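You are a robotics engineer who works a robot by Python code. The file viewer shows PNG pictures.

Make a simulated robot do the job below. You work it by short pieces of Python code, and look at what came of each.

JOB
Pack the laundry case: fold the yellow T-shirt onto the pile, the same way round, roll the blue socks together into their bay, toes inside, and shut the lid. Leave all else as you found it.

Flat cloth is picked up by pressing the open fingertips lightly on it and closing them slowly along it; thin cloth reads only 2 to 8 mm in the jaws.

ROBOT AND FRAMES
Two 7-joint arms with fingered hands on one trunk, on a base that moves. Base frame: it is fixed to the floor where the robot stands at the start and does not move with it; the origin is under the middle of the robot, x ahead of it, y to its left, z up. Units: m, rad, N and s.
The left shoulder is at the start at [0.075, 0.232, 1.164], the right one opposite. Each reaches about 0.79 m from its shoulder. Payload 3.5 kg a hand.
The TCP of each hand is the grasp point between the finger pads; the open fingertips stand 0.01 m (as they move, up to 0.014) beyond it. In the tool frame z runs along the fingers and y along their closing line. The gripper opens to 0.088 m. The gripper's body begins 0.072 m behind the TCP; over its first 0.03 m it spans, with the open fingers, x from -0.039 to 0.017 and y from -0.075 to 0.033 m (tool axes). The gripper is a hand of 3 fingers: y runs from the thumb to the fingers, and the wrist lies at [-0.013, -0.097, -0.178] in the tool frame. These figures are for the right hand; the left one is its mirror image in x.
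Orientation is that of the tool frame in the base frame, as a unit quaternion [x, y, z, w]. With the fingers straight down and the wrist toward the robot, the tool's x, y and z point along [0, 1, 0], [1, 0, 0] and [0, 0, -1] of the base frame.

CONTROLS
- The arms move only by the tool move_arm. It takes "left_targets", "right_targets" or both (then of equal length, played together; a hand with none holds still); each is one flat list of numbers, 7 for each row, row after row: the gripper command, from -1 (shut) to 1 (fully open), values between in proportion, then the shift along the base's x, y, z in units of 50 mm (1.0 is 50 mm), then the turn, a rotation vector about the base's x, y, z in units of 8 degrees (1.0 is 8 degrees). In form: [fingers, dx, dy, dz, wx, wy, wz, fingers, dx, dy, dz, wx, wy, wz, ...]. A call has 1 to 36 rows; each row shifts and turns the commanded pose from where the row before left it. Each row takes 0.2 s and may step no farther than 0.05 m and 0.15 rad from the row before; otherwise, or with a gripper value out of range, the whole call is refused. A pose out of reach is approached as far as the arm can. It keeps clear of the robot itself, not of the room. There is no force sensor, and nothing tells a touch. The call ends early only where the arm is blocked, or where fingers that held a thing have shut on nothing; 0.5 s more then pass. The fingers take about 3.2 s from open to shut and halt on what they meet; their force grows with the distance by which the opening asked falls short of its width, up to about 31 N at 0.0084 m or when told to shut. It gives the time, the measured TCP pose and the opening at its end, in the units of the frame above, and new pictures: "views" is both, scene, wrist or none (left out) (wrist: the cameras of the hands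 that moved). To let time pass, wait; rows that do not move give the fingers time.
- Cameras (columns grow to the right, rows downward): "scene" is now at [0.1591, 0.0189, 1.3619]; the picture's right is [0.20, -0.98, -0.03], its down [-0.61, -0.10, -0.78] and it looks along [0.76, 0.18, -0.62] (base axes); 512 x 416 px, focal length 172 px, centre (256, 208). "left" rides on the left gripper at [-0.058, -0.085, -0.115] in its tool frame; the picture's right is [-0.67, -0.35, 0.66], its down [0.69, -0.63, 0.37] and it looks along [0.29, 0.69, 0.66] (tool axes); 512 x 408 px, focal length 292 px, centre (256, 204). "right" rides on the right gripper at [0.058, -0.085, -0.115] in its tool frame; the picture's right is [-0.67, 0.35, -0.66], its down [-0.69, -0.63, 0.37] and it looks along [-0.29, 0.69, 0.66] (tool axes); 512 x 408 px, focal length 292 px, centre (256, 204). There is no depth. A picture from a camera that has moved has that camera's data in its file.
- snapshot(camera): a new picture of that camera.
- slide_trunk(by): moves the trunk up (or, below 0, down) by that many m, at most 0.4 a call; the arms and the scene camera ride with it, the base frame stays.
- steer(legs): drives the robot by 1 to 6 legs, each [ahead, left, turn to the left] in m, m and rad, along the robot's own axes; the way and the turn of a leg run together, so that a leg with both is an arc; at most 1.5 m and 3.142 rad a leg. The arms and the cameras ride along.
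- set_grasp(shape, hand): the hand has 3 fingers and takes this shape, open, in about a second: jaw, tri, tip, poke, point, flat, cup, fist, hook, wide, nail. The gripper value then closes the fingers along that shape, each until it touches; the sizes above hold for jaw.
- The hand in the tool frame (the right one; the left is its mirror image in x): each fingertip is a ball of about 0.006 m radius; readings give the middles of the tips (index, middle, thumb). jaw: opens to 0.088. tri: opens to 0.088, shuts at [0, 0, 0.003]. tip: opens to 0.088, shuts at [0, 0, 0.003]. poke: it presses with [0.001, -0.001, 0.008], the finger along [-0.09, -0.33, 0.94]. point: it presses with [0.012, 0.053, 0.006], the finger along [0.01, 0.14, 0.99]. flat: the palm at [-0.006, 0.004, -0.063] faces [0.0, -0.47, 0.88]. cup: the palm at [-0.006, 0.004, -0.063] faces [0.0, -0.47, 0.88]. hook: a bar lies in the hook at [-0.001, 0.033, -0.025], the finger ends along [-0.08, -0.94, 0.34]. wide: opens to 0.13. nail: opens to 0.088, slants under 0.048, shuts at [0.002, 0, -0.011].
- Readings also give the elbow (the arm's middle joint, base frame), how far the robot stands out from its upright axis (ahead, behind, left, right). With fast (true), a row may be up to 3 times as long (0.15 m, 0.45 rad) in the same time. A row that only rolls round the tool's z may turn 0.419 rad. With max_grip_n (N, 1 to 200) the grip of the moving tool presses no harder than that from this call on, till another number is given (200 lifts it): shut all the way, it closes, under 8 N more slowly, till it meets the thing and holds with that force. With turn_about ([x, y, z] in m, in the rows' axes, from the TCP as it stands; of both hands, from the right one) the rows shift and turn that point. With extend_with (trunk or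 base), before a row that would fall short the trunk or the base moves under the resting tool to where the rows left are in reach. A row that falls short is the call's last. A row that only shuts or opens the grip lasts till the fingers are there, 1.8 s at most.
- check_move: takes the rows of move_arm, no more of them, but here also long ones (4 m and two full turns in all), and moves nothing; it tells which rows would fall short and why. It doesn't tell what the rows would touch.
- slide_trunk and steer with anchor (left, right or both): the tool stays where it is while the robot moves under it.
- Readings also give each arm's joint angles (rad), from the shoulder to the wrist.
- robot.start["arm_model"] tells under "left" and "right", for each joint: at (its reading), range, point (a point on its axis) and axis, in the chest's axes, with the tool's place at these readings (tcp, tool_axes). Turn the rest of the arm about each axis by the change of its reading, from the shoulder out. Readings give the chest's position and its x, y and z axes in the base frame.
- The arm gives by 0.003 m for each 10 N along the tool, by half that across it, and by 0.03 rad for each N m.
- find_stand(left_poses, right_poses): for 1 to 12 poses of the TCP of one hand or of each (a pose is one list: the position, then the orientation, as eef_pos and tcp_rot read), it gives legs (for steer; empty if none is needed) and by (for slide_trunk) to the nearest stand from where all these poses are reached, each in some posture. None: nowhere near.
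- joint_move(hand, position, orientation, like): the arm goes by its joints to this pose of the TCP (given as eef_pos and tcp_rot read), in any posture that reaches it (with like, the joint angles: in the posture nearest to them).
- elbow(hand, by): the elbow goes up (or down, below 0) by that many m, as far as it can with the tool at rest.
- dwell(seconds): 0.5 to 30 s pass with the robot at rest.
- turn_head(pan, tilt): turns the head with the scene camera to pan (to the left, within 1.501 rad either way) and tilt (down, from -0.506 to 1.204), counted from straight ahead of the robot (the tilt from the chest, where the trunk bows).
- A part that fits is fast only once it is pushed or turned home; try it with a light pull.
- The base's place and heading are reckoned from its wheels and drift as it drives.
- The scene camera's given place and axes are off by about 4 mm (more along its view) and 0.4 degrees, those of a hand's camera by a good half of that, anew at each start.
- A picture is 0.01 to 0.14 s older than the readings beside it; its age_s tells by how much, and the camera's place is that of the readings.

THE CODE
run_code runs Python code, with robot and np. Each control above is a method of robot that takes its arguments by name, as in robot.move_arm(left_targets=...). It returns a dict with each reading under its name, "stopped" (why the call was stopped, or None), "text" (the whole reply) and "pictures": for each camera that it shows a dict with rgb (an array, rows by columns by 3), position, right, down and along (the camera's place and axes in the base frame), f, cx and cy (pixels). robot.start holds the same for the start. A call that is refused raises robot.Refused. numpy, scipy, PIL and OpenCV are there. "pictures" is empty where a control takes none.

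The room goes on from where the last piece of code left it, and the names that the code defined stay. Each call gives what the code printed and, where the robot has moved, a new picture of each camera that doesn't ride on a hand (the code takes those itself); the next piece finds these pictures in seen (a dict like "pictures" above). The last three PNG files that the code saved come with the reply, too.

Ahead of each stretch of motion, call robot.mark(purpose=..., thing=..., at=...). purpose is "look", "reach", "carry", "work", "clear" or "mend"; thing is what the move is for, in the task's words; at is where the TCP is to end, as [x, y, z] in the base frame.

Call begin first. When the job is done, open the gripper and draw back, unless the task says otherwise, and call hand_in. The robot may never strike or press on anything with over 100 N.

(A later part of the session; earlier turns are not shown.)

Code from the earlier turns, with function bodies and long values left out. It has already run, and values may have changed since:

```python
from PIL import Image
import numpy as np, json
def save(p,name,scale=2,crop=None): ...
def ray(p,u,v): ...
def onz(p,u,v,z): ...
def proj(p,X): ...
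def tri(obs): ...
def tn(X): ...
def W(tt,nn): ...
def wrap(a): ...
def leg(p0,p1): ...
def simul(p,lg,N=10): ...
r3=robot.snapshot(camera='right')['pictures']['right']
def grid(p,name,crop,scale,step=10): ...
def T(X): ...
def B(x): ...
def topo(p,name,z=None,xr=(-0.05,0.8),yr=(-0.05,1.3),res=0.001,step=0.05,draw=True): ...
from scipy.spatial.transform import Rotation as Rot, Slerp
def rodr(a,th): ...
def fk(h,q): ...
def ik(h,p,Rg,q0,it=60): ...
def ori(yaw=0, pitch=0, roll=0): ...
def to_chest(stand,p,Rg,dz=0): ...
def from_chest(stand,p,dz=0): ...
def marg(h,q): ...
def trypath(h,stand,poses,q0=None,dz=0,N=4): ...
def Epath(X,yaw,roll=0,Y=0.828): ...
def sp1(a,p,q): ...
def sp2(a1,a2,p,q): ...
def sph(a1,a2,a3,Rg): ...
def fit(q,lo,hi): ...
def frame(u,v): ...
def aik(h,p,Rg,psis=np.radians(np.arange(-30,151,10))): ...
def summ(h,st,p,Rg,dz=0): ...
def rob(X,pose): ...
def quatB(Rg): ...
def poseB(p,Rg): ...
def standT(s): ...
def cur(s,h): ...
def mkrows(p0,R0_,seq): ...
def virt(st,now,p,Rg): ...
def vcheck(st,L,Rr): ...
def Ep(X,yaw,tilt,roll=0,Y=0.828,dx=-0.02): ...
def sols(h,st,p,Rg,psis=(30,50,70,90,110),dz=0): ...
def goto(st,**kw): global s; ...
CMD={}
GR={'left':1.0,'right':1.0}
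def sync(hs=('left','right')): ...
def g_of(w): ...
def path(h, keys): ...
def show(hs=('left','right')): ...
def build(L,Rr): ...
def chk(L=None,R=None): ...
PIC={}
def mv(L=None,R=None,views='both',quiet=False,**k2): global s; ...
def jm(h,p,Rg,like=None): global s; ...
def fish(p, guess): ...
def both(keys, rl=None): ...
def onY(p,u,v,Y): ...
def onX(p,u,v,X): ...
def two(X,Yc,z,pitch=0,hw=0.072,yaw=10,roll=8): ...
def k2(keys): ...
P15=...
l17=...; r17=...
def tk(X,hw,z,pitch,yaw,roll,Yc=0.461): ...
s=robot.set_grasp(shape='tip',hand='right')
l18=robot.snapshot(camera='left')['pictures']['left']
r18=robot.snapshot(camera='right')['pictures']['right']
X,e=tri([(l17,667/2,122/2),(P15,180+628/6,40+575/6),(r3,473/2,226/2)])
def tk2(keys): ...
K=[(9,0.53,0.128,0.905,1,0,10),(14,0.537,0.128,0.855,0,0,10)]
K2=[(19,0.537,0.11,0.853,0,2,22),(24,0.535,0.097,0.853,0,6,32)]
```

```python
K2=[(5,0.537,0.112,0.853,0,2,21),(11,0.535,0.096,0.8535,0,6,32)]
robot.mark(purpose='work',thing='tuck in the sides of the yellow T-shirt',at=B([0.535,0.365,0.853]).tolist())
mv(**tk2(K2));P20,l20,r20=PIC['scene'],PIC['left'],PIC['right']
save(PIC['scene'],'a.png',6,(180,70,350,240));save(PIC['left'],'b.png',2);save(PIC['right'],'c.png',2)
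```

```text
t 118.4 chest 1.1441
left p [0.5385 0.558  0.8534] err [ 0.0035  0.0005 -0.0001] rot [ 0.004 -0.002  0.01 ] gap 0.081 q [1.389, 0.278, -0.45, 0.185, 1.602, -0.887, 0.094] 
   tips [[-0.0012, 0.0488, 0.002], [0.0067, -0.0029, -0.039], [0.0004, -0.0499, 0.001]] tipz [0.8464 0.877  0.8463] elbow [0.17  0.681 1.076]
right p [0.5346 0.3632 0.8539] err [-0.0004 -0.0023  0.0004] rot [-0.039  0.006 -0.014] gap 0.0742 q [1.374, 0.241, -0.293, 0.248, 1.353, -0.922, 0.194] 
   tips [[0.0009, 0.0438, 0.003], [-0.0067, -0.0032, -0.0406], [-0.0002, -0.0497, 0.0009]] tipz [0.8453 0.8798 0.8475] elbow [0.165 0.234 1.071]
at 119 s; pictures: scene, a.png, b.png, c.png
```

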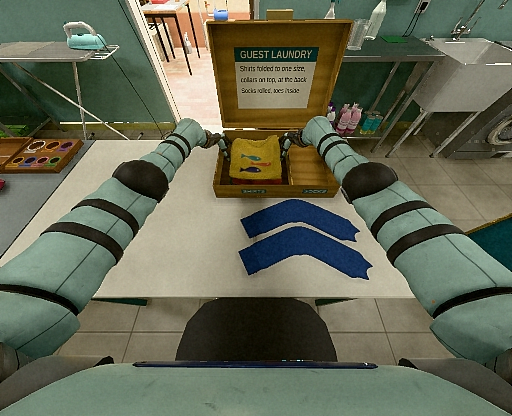

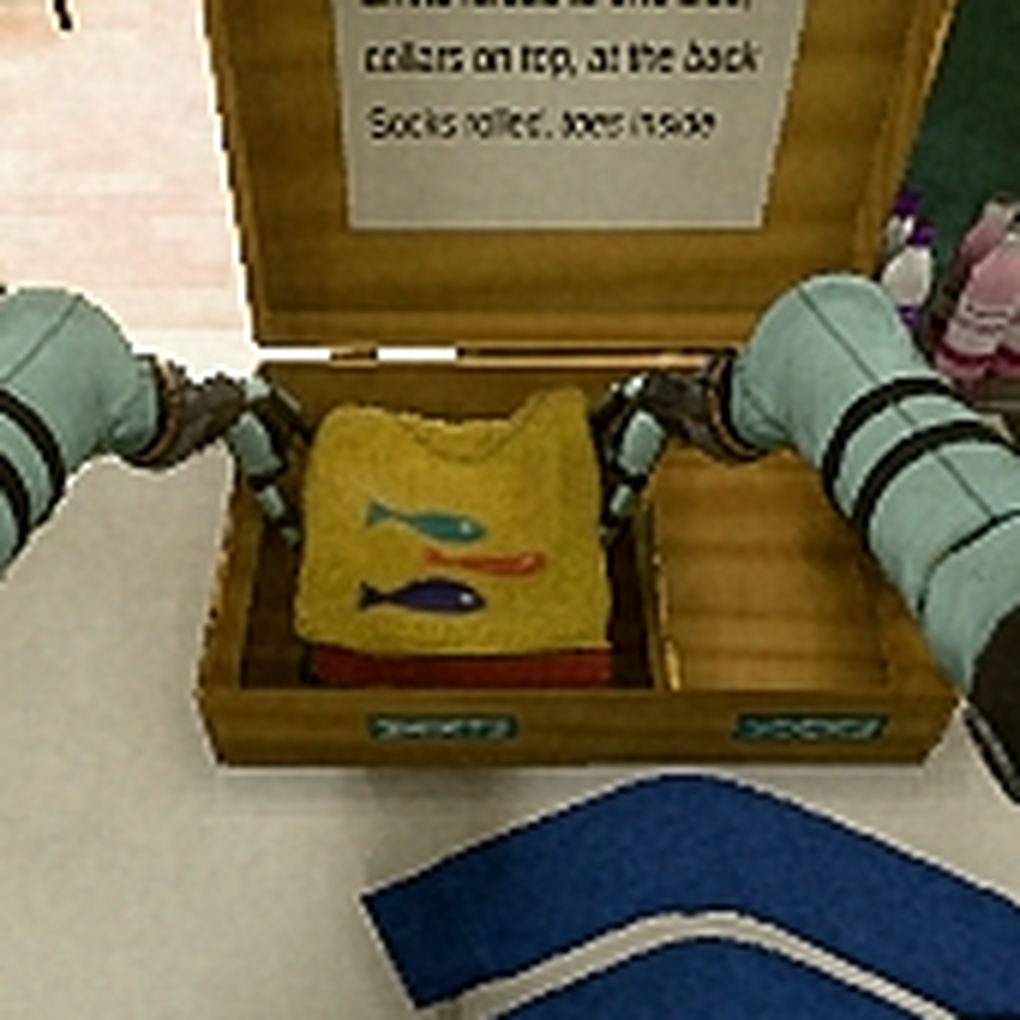

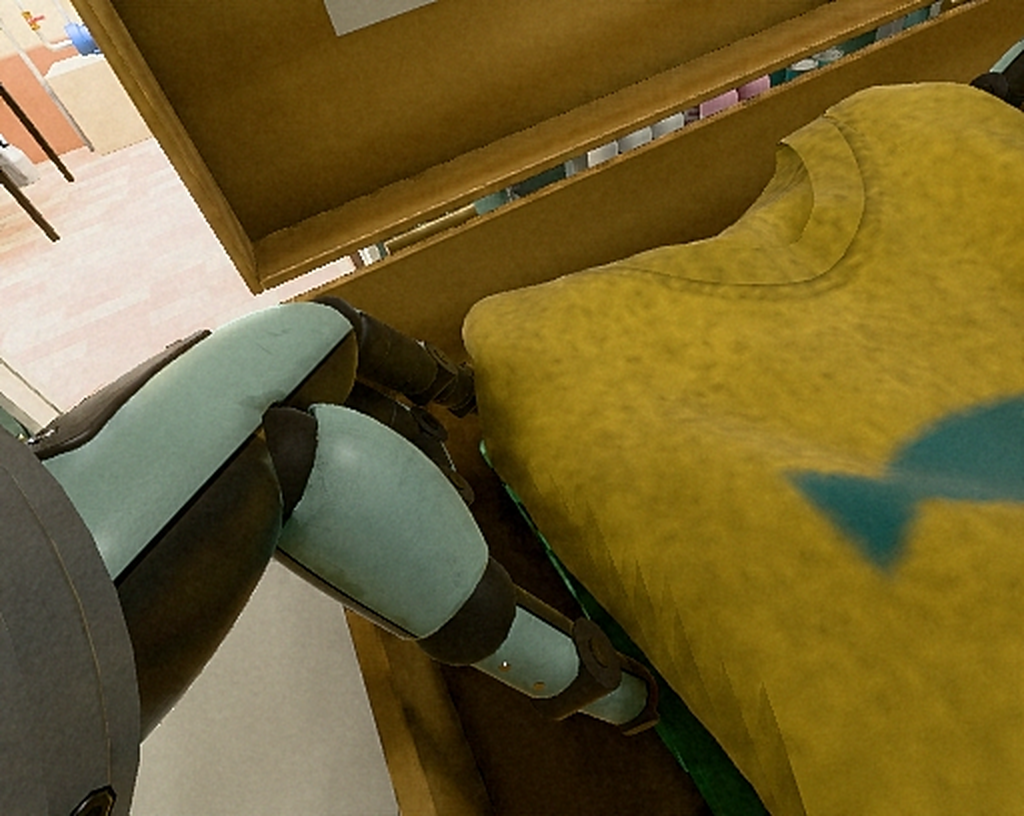

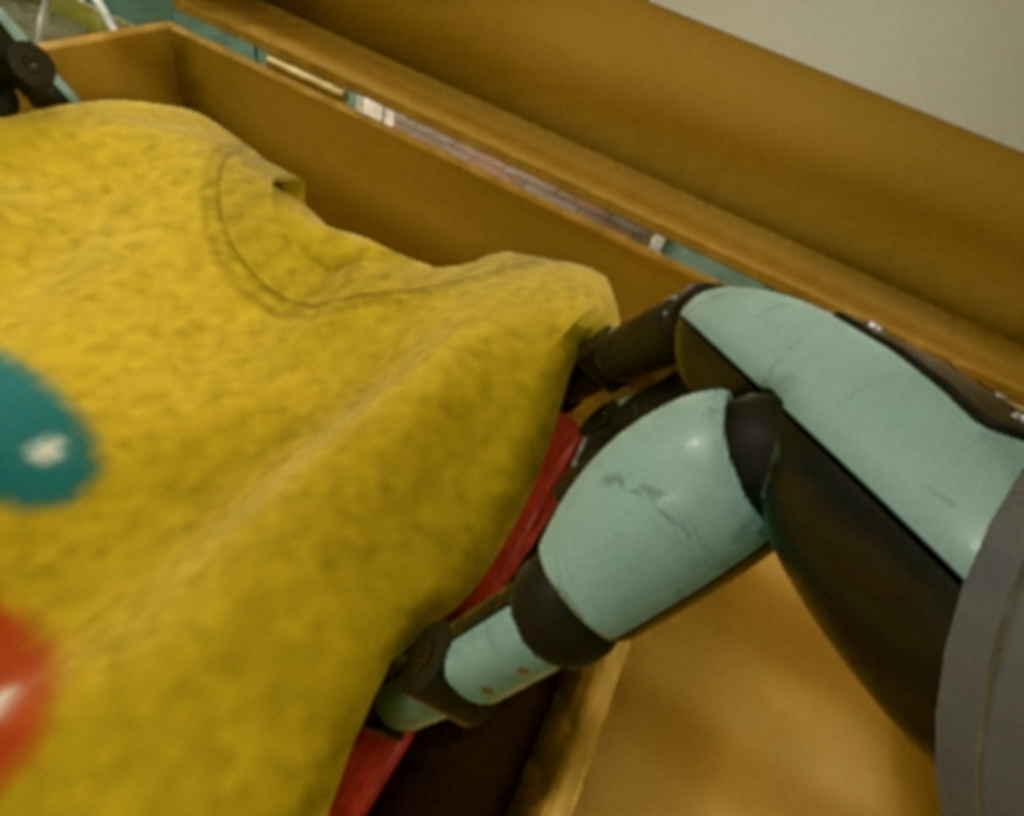

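```python
K3=[(5,0.535,0.121,0.858,0,2,20),(9,0.525,0.124,0.90,0,2,12),(17,0.37,0.11,0.97,5,10,8)]
if chk(**tk2(K3)):
    robot.mark(purpose='clear',thing='the yellow T-shirt',at=B([0.37,0.35,0.97]).tolist())
    mv(**tk2(K3));P21,l21,r21=PIC['scene'],PIC['left'],PIC['right']
    save(PIC['left'],'b.png',2);save(PIC['right'],'c.png',2)
    kw=dict(z=0.862,xr=(0.32,0.70),yr=(0.28,0.64),res=0.0007,step=0.025)
    Image.fromarray(np.hstack([topo(l21,None,**kw),topo(r21,None,**kw),topo(P21,None,**kw)])).save('a.png')
```

```text
left_targets 17 max step 0.031 0.044
right_targets 17 max step 0.031 0.044
every row is in reach
t 125.8 chest 1.1442
left p [0.3703 0.5719 0.9699] err [ 0.0003  0.0004 -0.0001] rot [0.002 0.002 0.002] gap 0.0752 q [1.15, 0.902, -0.806, 1.881, 1.288, -1.518, 1.438] 
   tips [[0.0, 0.0492, 0.0009], [0.0067, -0.0029, -0.039], [0.0004, -0.0499, 0.001]] tipz [0.9672 1.0012 0.9586] elbow [0.114 0.865 1.075]
right p [0.3682 0.3493 0.9698] err [-0.0018 -0.0022 -0.0002] rot [-0.032 -0.002 -0.018] gap 0.0838 q [1.028, 0.684, -0.578, 1.862, 1.239, -1.789, 1.391] 
   tips [[0.0009, 0.0457, 0.0035], [-0.0067, -0.0032, -0.0406], [0.0002, -0.0507, 0.001]] tipz [0.9643 1.003  0.9586] elbow [0.11  0.087 1.018]
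at 126 s; pictures: scene, b.png, c.png, a.png
```

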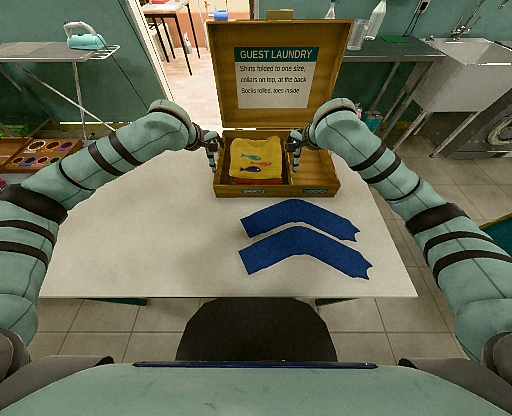

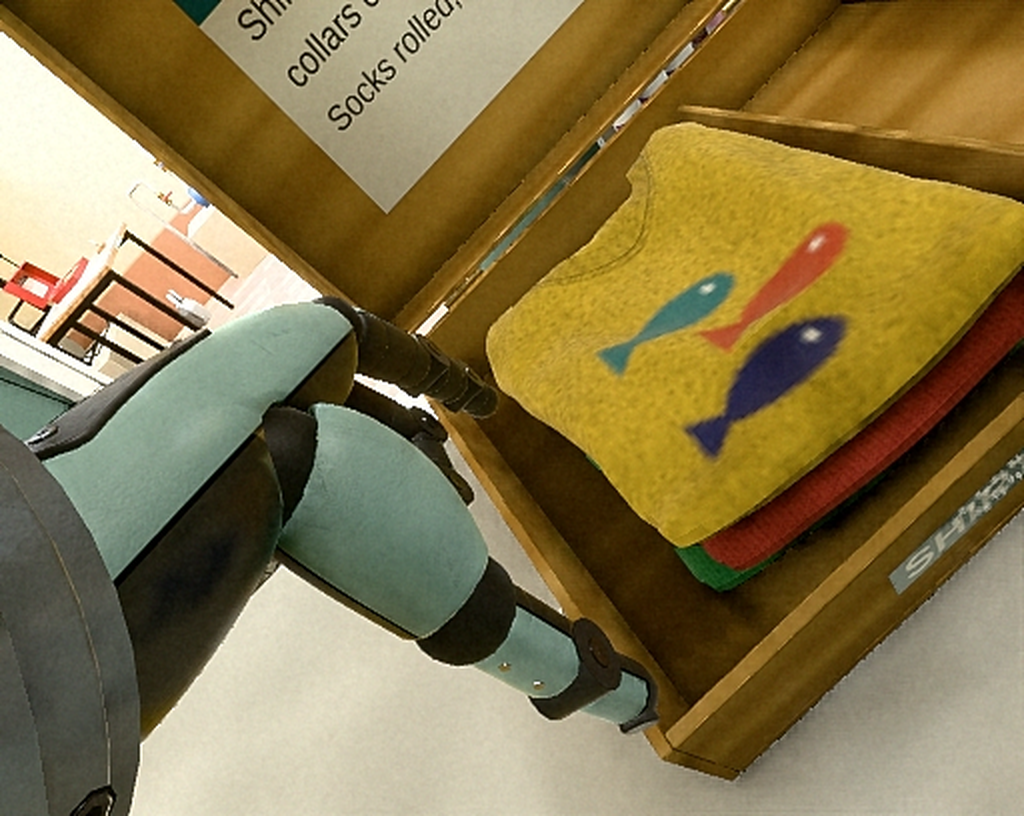

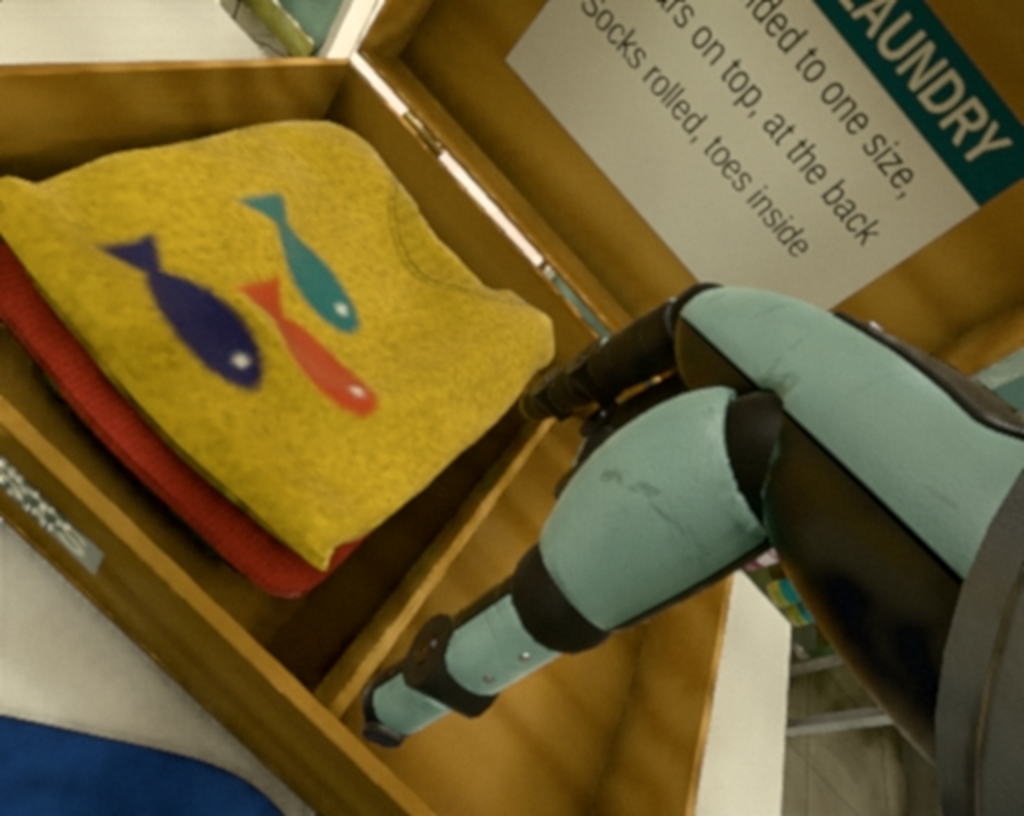

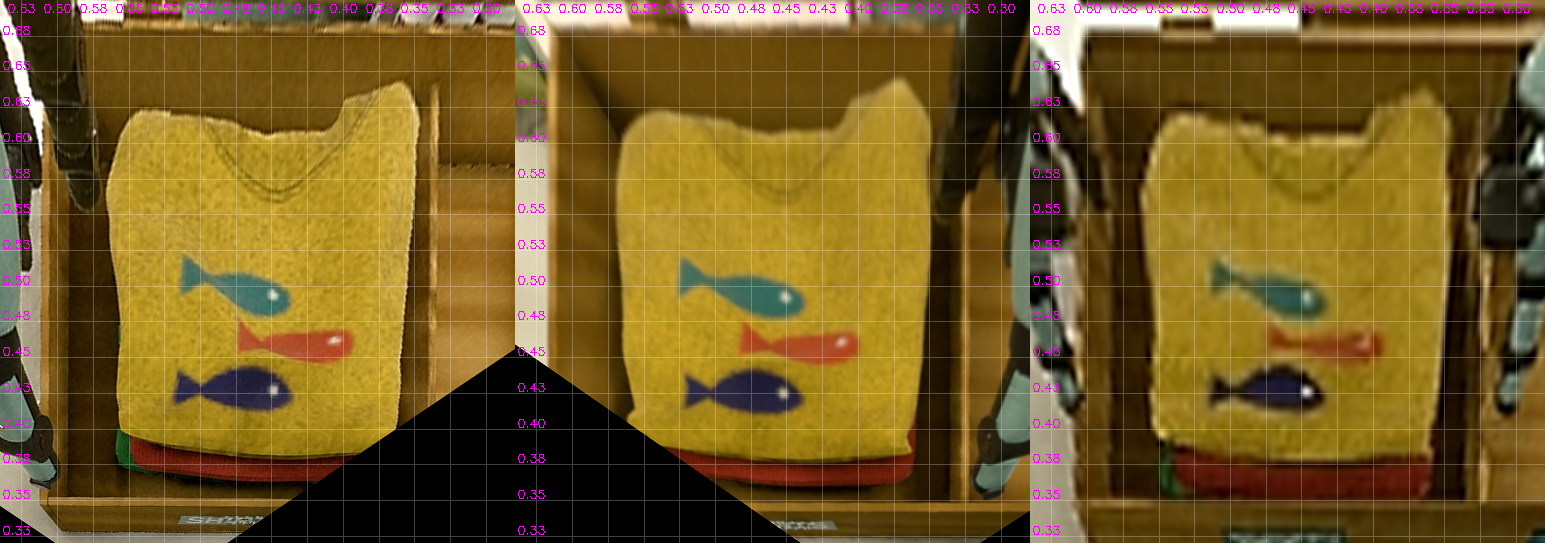

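```python
sync()
kw=dict(z=0.805,xr=(0.0,0.37),yr=(0.06,0.56),res=0.0007,step=0.025)
Image.fromarray(np.hstack([topo(P21,None,**kw),topo(r3,None,**kw)])).save('a.png')
def pv(h,st,poses):
    return ' | '.join(summ(h,st,p,Rg) for p,Rg in poses)
for st in[(-0.2,0.4575,0),(-0.3,0.4575,0),(-0.28,0.35,0),(-0.28,0.25,0.3),(-0.3,0.5,-0.3)]:
    print(st)
    for p,yaw in[([0.09,0.16,0.82],61),([0.16,0.31,0.83],87),([0.11,0.46,0.84],112)]:
        print('  ',yaw,pv('right',st,[(p,ori(yaw,pt)) for pt in(35,0,-35,-70)]))
```

```text
(-0.2, 0.4575, 0)
   61 d0.37 +[10..150] -[0..150] | d0.29 +[30..150] -[10..150] | d0.29 +[80..100] -[40..130] | d0.36 +[100..110] -[80..150]
   87 d0.39 +[0..140] -[-10..140] | d0.34 +[0..140] -[0..130] | d0.35 +[40..120] -[40..150] | d0.42 +[100..150] -[90..150]
   112 d0.40 +[0..150] -[-10..150] | d0.35 +[40..150] -[10..150] | d0.38 +[80..150] -[50..150] | d0.45 +[100..150] -[90..150]
(-0.3, 0.4575, 0)
   61 d0.42 +[0..150] -[-10..150] | d0.36 +[30..130] -[0..130] | d0.37 +[30..130] -[30..140] | d0.44 +[-20..150] -[-20..150]
   87 d0.47 +[0..150] -[-20..150] | d0.43 +[-10..140] -[-10..120] | d0.44 +[30..150] -[30..150] | d0.50 +[100..150] -[80..150]
   112 d0.48 +[0..150] -[-10..150] | d0.44 +[0..150] -[0..130] | d0.45 +[30..150] -[30..150] | d0.50 +[100..150] -[80..150]
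(-0.28, 0.35, 0)
   61 d0.36 +[-10..140] -[-20..110] | d0.32 +[-20..140] -[-20..140] | d0.36 +[40..150] -[40..150] | d0.45 +[90..150] -[80..150]
   87 d0.45 +[-10..150] -[-20..150] | d0.42 +[-10..150] -[-10..150] | d0.46 +[20..150] -[20..150] | d0.54 +[100..150] -[70..150]
   112 d0.50 +[0..150] -[-10..150] | d0.47 +[30..150] -[0..130] | d0.50 +[20..150] -[20..150] | d0.57 +[] -[]
(-0.28, 0.25, 0.3)
   61 d0.31 +[-10..150] -[-10..150] | d0.26 +[] -[-10..130] | d0.32 +[40..140] -[40..140] | d0.43 +[90..90] -[80..150]
   87 d0.40 +[-10..150] -[-20..100] | d0.38 +[-20..150] -[-20..150] | d0.44 +[20..150] -[20..150] | d0.54 +[100..150] -[70..150]
   112 d0.48 +[-10..150] -[-10..150] | d0.47 +[40..150] -[0..130] | d0.52 +[20..150] -[20..150] | d0.60 +[] -[]
(-0.3, 0.5, -0.3)
   61 d0.48 +[0..150] -[-20..150] | d0.43 +[-10..140] -[-10..120] | d0.44 +[-20..150] -[-20..150] | d0.50 +[-10..150] -[-10..150]
   87 d0.54 +[-30..150] -[-30..150] | d0.49 +[-20..150] -[-20..150] | d0.50 +[0..150] -[0..150] | d0.55 +[10..150] -[10..150]
   112 d0.54 +[10..150] -[-10..150] | d0.49 +[0..150] -[0..120] | d0.49 +[20..150] -[20..150] | d0.53 +[50..150] -[50..150]
at 126 s; pictures: a.png
```

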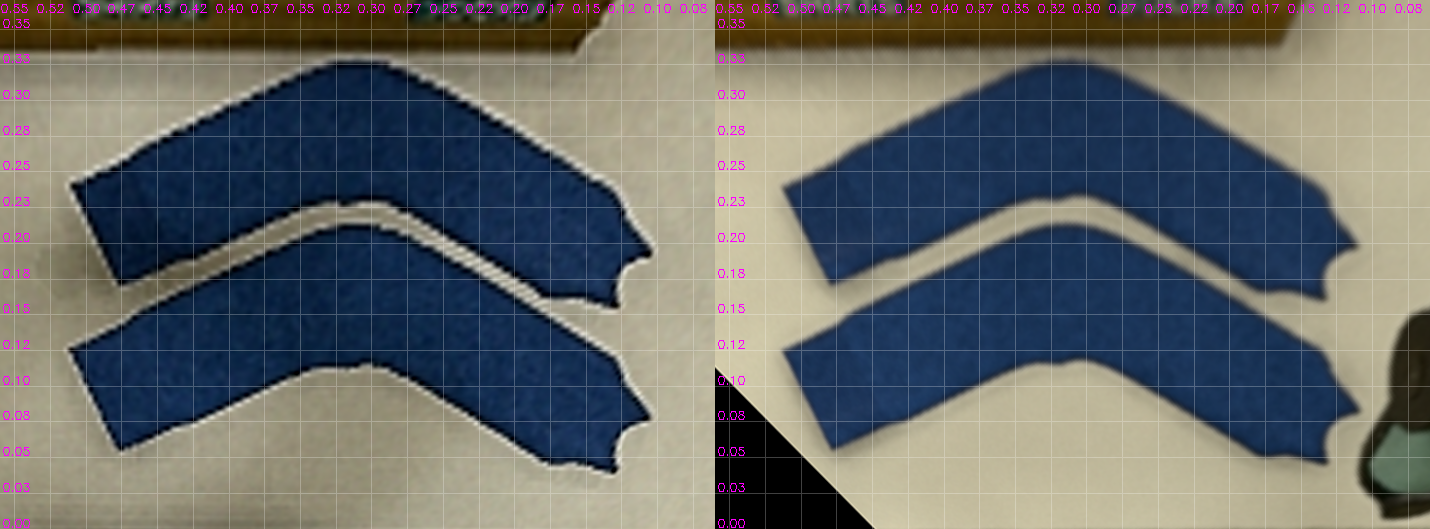

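```python
def strokes():
    out=[]
    for (x,y,yaw) in[(0.085,0.155,60),(0.11,0.2,60),(0.14,0.25,62),(0.16,0.31,85),(0.14,0.38,110),(0.11,0.45,112)]:
        out+=[([x,y,0.82],ori(yaw,30)),([x+0.01,y+0.03,0.835],ori(yaw,-20)),([x+0.02,y+0.05,0.84],ori(yaw,-65))]
    return out
Lp=[([0.22,0.46,0.85],ori(-68)),([0.22,0.46,0.812],ori(-68)),([0.105,0.46,0.82],ori(-68)),([0.2,0.66,0.95],ori(-30))]
Rp=[([0.2,0.16,0.85],ori(60)),([0.2,0.16,0.812],ori(60)),([0.085,0.16,0.82],ori(60)),([0.085,0.16,0.85],ori(60))]
S=strokes()
for st in[tuple(standT(s)),(-0.29,0.44,0),(-0.29,0.36,0),(-0.28,0.42,-0.2)]:
    print(np.round(st,2),vcheck(st,Lp,Rp)['text'].split('\n')[0])
    for i in range(0,18,6):
        c=vcheck(st,[Lp[-1]]*7,[Rp[-1]]+S[i:i+6]);print('   ',i,c['text'].split('\n')[0])
```

```text
[-0.2   0.46 -0.01] every row is in reach
    0 every row is in reach
    6 every row is in reach
    12 every row is in reach
[-0.29  0.44  0.  ] every row is in reach
    0 every row is in reach
    6 every row is in reach
    12 every row is in reach
[-0.29  0.36  0.  ] every row is in reach
    0 every row is in reach
    6 every row is in reach
    12 right hand would fall short: row 7 (row 7: the arm would meet the robot's body; short by 0.009 m and 0.279 rad; no clear posture reaches the last pose from here; it does with the base 0.071 m ahead and 0.071 to the left; it does with the tool turned by [-0.279, -0.454, 0.0] rad about the base axes; with extend_with the robot looks for a place from which the rows are in reach)
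[-0.28  0.42 -0.2 ] every row is in reach
    0 every row is in reach
    6 every row is in reach
    12 right hand would fall short: row 7 (row 7: the arm would meet the robot's body; short by 0.01 m and 0.332 rad; no clear posture reaches the last pose from here; it does with the base 0.071 m ahead and 0.071 to the left; it does with the tool turned by [-0.175, -0.489, 0.0] rad about the base axes; with extend_with the robot looks for a place from which the rows are in reach)
at 130 s; pictures: scene
```

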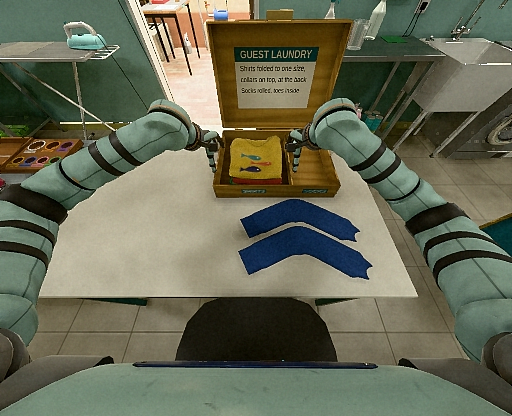

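```python
robot.mark(purpose='reach',thing='the far blue sock, cuff and toe',at=B([0.208,0.166,0.84]).tolist())
s=robot.set_grasp(shape='jaw',hand='left');s=robot.set_grasp(shape='jaw',hand='right');GR.update(left=1.0,right=1.0);sync()
L=[(8,g_of(0.065),[0.27,0.49,0.935],ori(-45,0,-3)),(15,g_of(0.05),[0.2225,0.456,0.84],ori(-66))]
Rr=[(8,g_of(0.065),[0.255,0.22,0.935],ori(42,0,3)),(15,g_of(0.05),[0.208,0.166,0.84],ori(61))]
if chk(L,Rr):
    mv(L,Rr);P22,l22,r22=PIC['scene'],PIC['left'],PIC['right']
    save(PIC['left'],'b.png',2);save(PIC['right'],'c.png',2)
    kw=dict(z=0.805,xr=(0.0,0.37),yr=(0.06,0.56),res=0.0007,step=0.025)
    Image.fromarray(np.hstack([topo(l22,None,**kw),topo(r22,None,**kw)])).save('a.png')
```

```text
left_targets 15 max step 0.02 0.078
right_targets 15 max step 0.027 0.073
every row is in reach
t 137.1 chest 1.1449
left p [0.2221 0.456  0.8406] err [-0.0004  0.      0.0006] rot [-0.    -0.002  0.001] gap 0.049 q [0.983, 0.684, -1.023, 1.977, 1.281, -1.253, 0.571] 
   tips [[-0.0052, 0.0306, 0.0036], [0.0094, 0.0311, 0.0029], [-0.0004, -0.0311, 0.0015]] tipz [0.831  0.8317 0.8331] elbow [0.103 0.823 0.998]
right p [0.2076 0.1652 0.8398] err [-0.0004 -0.0008 -0.0002] rot [ 0.001 -0.003  0.001] gap 0.0499 q [0.201, 1.0, -0.093, 2.011, 1.813, -1.464, -0.194] 
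   tips [[0.0052, 0.0311, 0.0044], [-0.0088, 0.0315, 0.0029], [0.0002, -0.0312, 0.0024]] tipz [0.8294 0.831  0.8313] elbow [-0.094 -0.032  0.976]
at 137 s; pictures: scene, b.png, c.png, a.png
```

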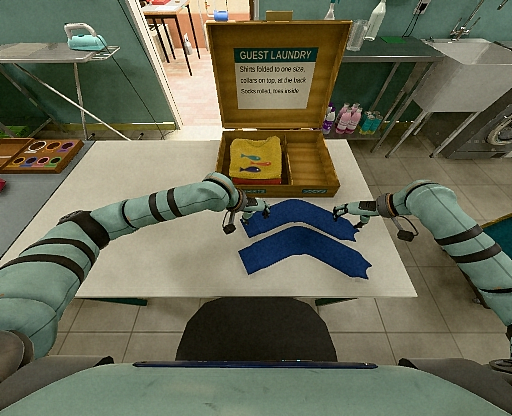

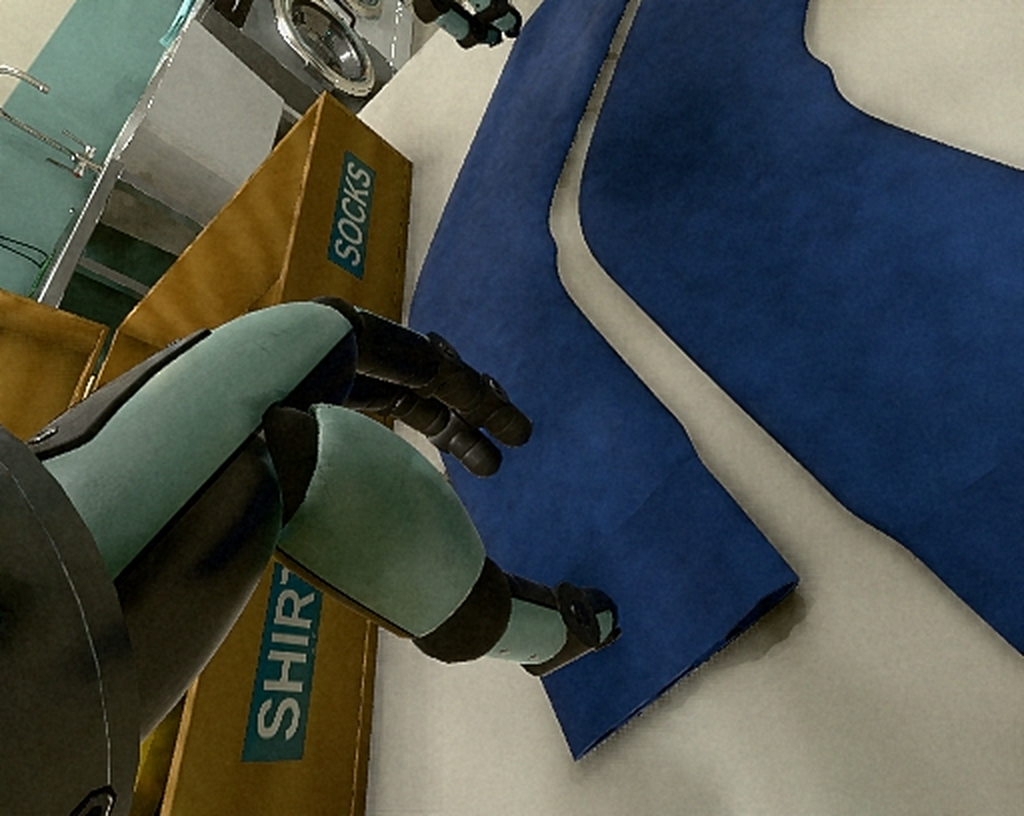

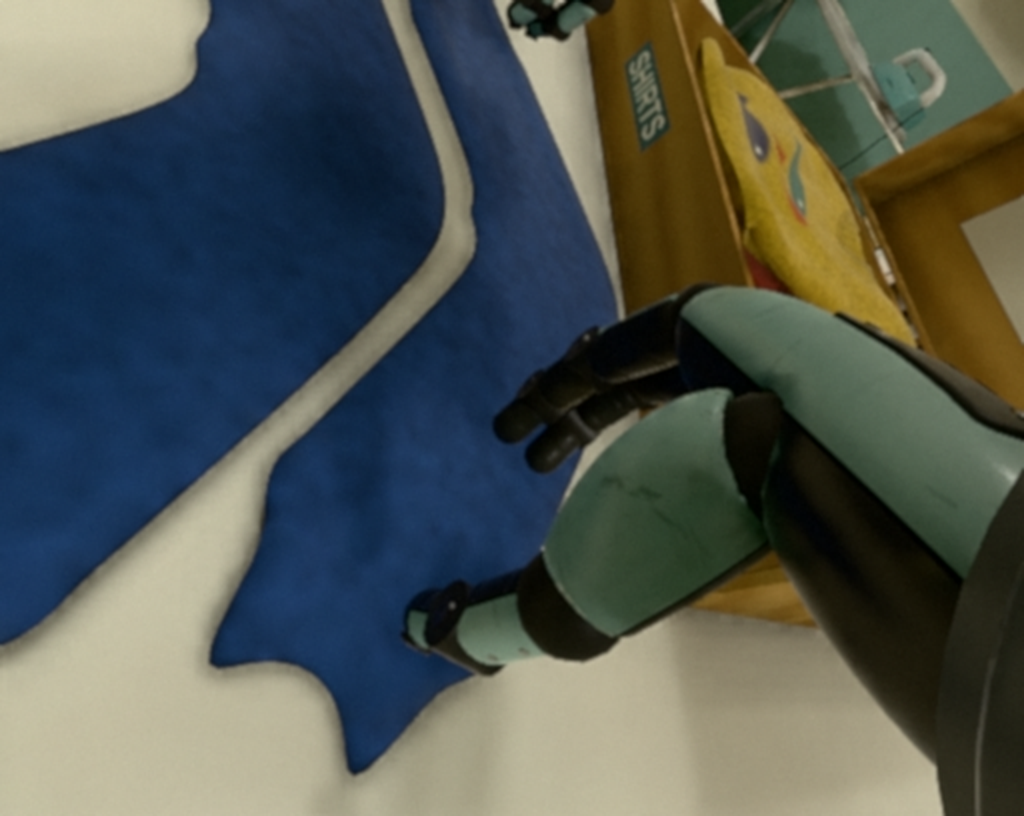

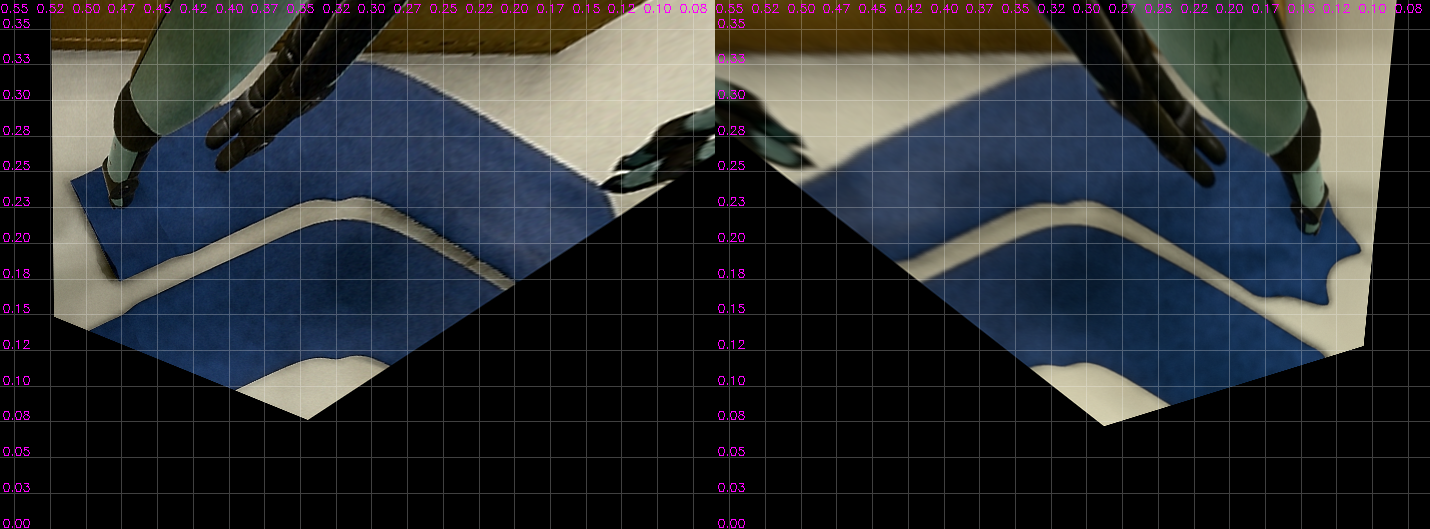

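```python
robot.mark(purpose='reach',thing='the far blue sock, cuff and toe',at=B([0.208,0.167,0.81]).tolist())
mv([(3,None,[0.2245,0.455,0.818],None),(6,None,[0.2245,0.455,0.8095],None)],[(3,None,[0.208,0.168,0.818],None),(6,None,[0.208,0.168,0.8098],None)],views='none')
```

```text
t 138.7 chest 1.1446
left p [0.2242 0.4547 0.8111] err [-0.0003 -0.0003  0.0016] rot [-0.002 -0.004  0.001] gap 0.0486 q [0.934, 0.654, -1.044, 1.915, 1.216, -1.192, 0.506] 
   tips [[-0.0052, 0.0306, 0.0036], [0.0094, 0.0311, 0.0029], [0.0006, -0.032, 0.0026]] tipz [0.8016 0.8023 0.8024] elbow [0.095 0.819 0.982]
right p [0.2077 0.1675 0.8109] err [-0.0003 -0.0005  0.0011] rot [ 0.002 -0.004  0.001] gap 0.0496 q [0.182, 0.93, -0.112, 1.963, 1.751, -1.447, -0.258] 
   tips [[0.0052, 0.0311, 0.0044], [-0.0088, 0.0315, 0.0029], [0.0002, -0.0312, 0.0024]] tipz [0.8006 0.8021 0.8024] elbow [-0.099 -0.02   0.958]
at 139 s; pictures: scene
```

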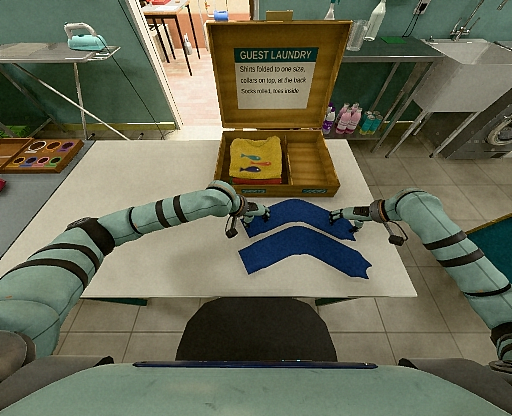

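```python
def dirv(yaw): return np.array([np.cos(np.radians(yaw)),np.sin(np.radians(yaw)),0])
pl=CMD['left'][0]+0.02*dirv(-66)+[0,0,-0.0005];pr=CMD['right'][0]+0.02*dirv(61)+[0,0,-0.001]
def lin(h,n,g,p,Rg=None):
    p0,R0_=CMD[h];g0=GR[h];Rg=R0_ if Rg is None else Rg;sl=Slerp([0,1],Rot.from_matrix([R0_,Rg]))
    return [(k,g0+(g-g0)*k/n,p0+(np.array(p)-p0)*k/n,sl(k/n).as_matrix()) for k in range(1,n+1)]
robot.mark(purpose='work',thing='pinch the far blue sock',at=B(pr).tolist())
mv(lin('left',12,-1,pl)+[(14,-1,None,None)],lin('right',12,-1,pr)+[(14,-1,None,None)])
save(PIC['scene'],'a.png',6,(220,170,400,300));save(PIC['left'],'b.png',2);save(PIC['right'],'c.png',2)
```

```text
t 142.2 chest 1.1445
left p [0.2329 0.4365 0.8106] err [ 0.0003 -0.0002  0.0016] rot [-0.    -0.002  0.001] gap 0.009 q [0.967, 0.597, -1.052, 1.85, 1.218, -1.197, 0.508] 
   tips [[-0.0057, 0.0106, 0.0015], [0.0104, 0.0066, 0.0007], [-0.0026, 0.0002, -0.0008]] tipz [0.8031 0.8039 0.8054] elbow [0.104 0.801 0.981]
right p [0.2178 0.1852 0.8101] err [ 0.0001 -0.0003  0.0013] rot [ 0.001 -0.003  0.001] gap 0.0058 q [0.239, 0.906, -0.166, 1.957, 1.709, -1.447, -0.211] 
   tips [[0.0047, 0.0089, 0.0024], [-0.0091, 0.0084, 0.0021], [-0.0008, 0.0021, -0.0007]] tipz [0.8017 0.802  0.8048] elbow [-0.084 -0.014  0.953]
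at 143 s; pictures: scene, a.png, b.png, c.png
```

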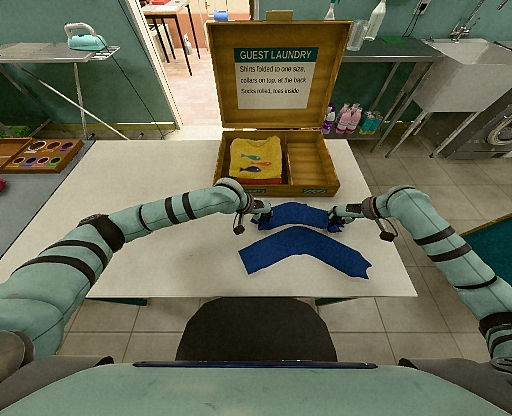

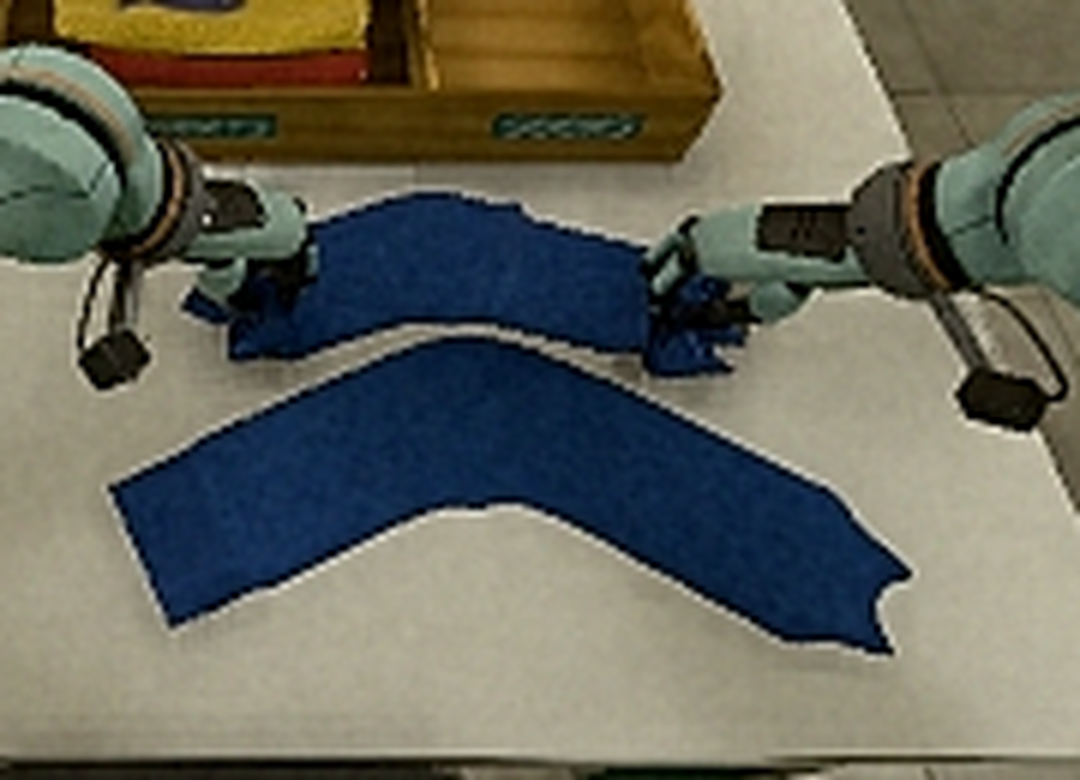

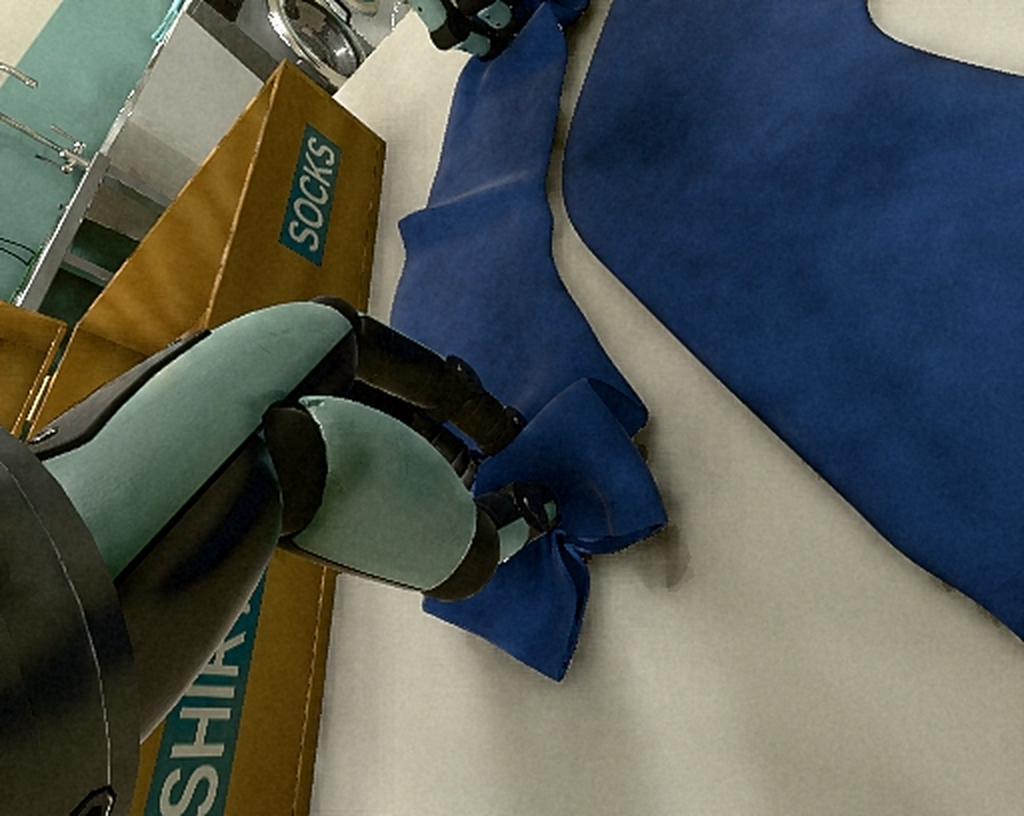

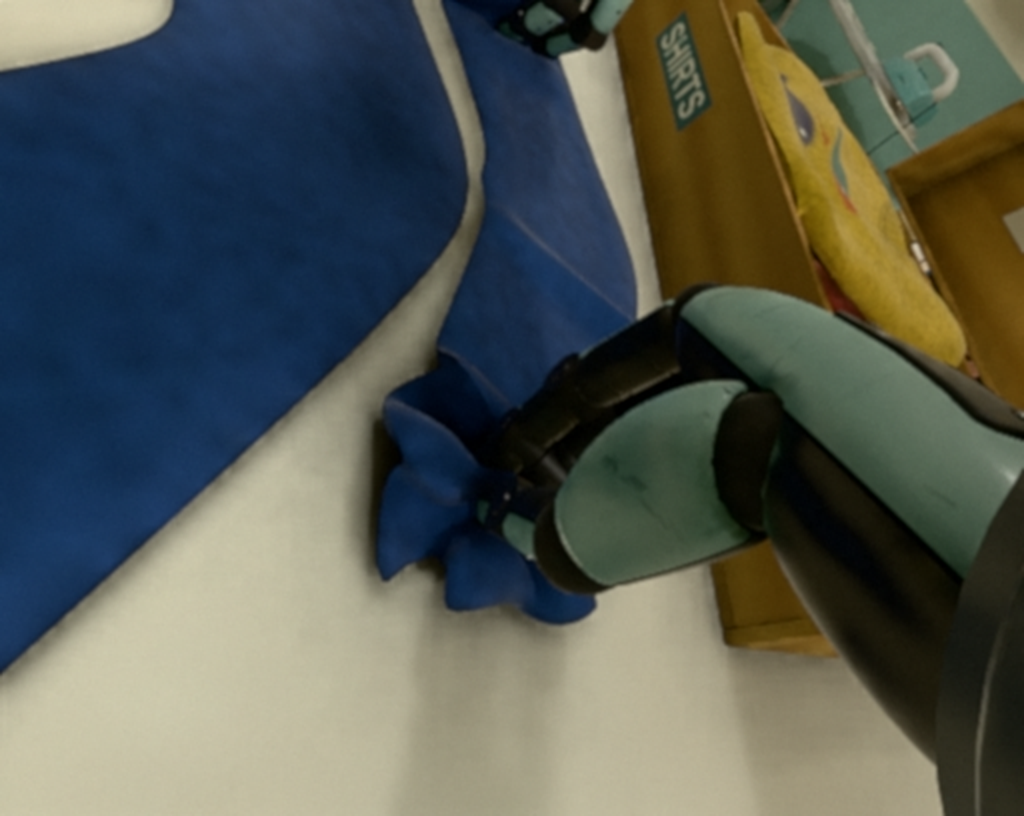

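```python
pl=CMD['left'][0].copy();pr=CMD['right'][0].copy()
def ks(p,sg): return [(4,None,p+[-0.008,sg*0.001,0.035],None),(9,None,p+[-0.07,sg*0.002,0.045],None),(15,None,p+[-0.114,sg*0.002,0.008],None)]
L,Rr=ks(pl,-1),ks(pr,1)
if chk(L,Rr):
    robot.mark(purpose='carry',thing='the far blue sock onto the near one',at=B(Rr[-1][2]).tolist())
    mv(L,Rr);P23=PIC['scene']
    save(PIC['left'],'b.png',2);save(PIC['right'],'c.png',2)
    kw=dict(z=0.806,xr=(0.0,0.37),yr=(0.06,0.56),res=0.0007,step=0.025)
    Image.fromarray(np.hstack([topo(P23,None,**kw),topo(P21,None,**kw)])).save('a.png')
```

```text
left_targets 15 max step 0.015 0.0
right_targets 15 max step 0.015 0.0
every row is in reach
t 146.2 chest 1.1448
left p [0.1187 0.4345 0.8184] err [ 0.     -0.0003  0.0014] rot [-0.    -0.002  0.001] gap 0.009 q [0.864, 0.616, -1.162, 2.231, 1.012, -1.41, 0.899] 
   tips [[-0.0057, 0.0106, 0.0015], [0.0104, 0.0066, 0.0007], [-0.0026, 0.0002, -0.0008]] tipz [0.8109 0.8117 0.8132] elbow [0.08  0.813 0.959]
right p [0.104  0.187  0.8173] err [ 0.0003 -0.0005  0.0005] rot [ 0.001 -0.003  0.001] gap 0.0042 q [-0.175, 0.955, 0.016, 2.323, 1.651, -1.381, -0.182] 
   tips [[0.0046, 0.0084, 0.0029], [-0.011, 0.0087, 0.0021], [-0.0008, 0.0021, -0.0007]] tipz [0.8084 0.8092 0.812 ] elbow [-0.191 -0.029  0.97 ]
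at 146 s; pictures: scene, b.png, c.png, a.png
```

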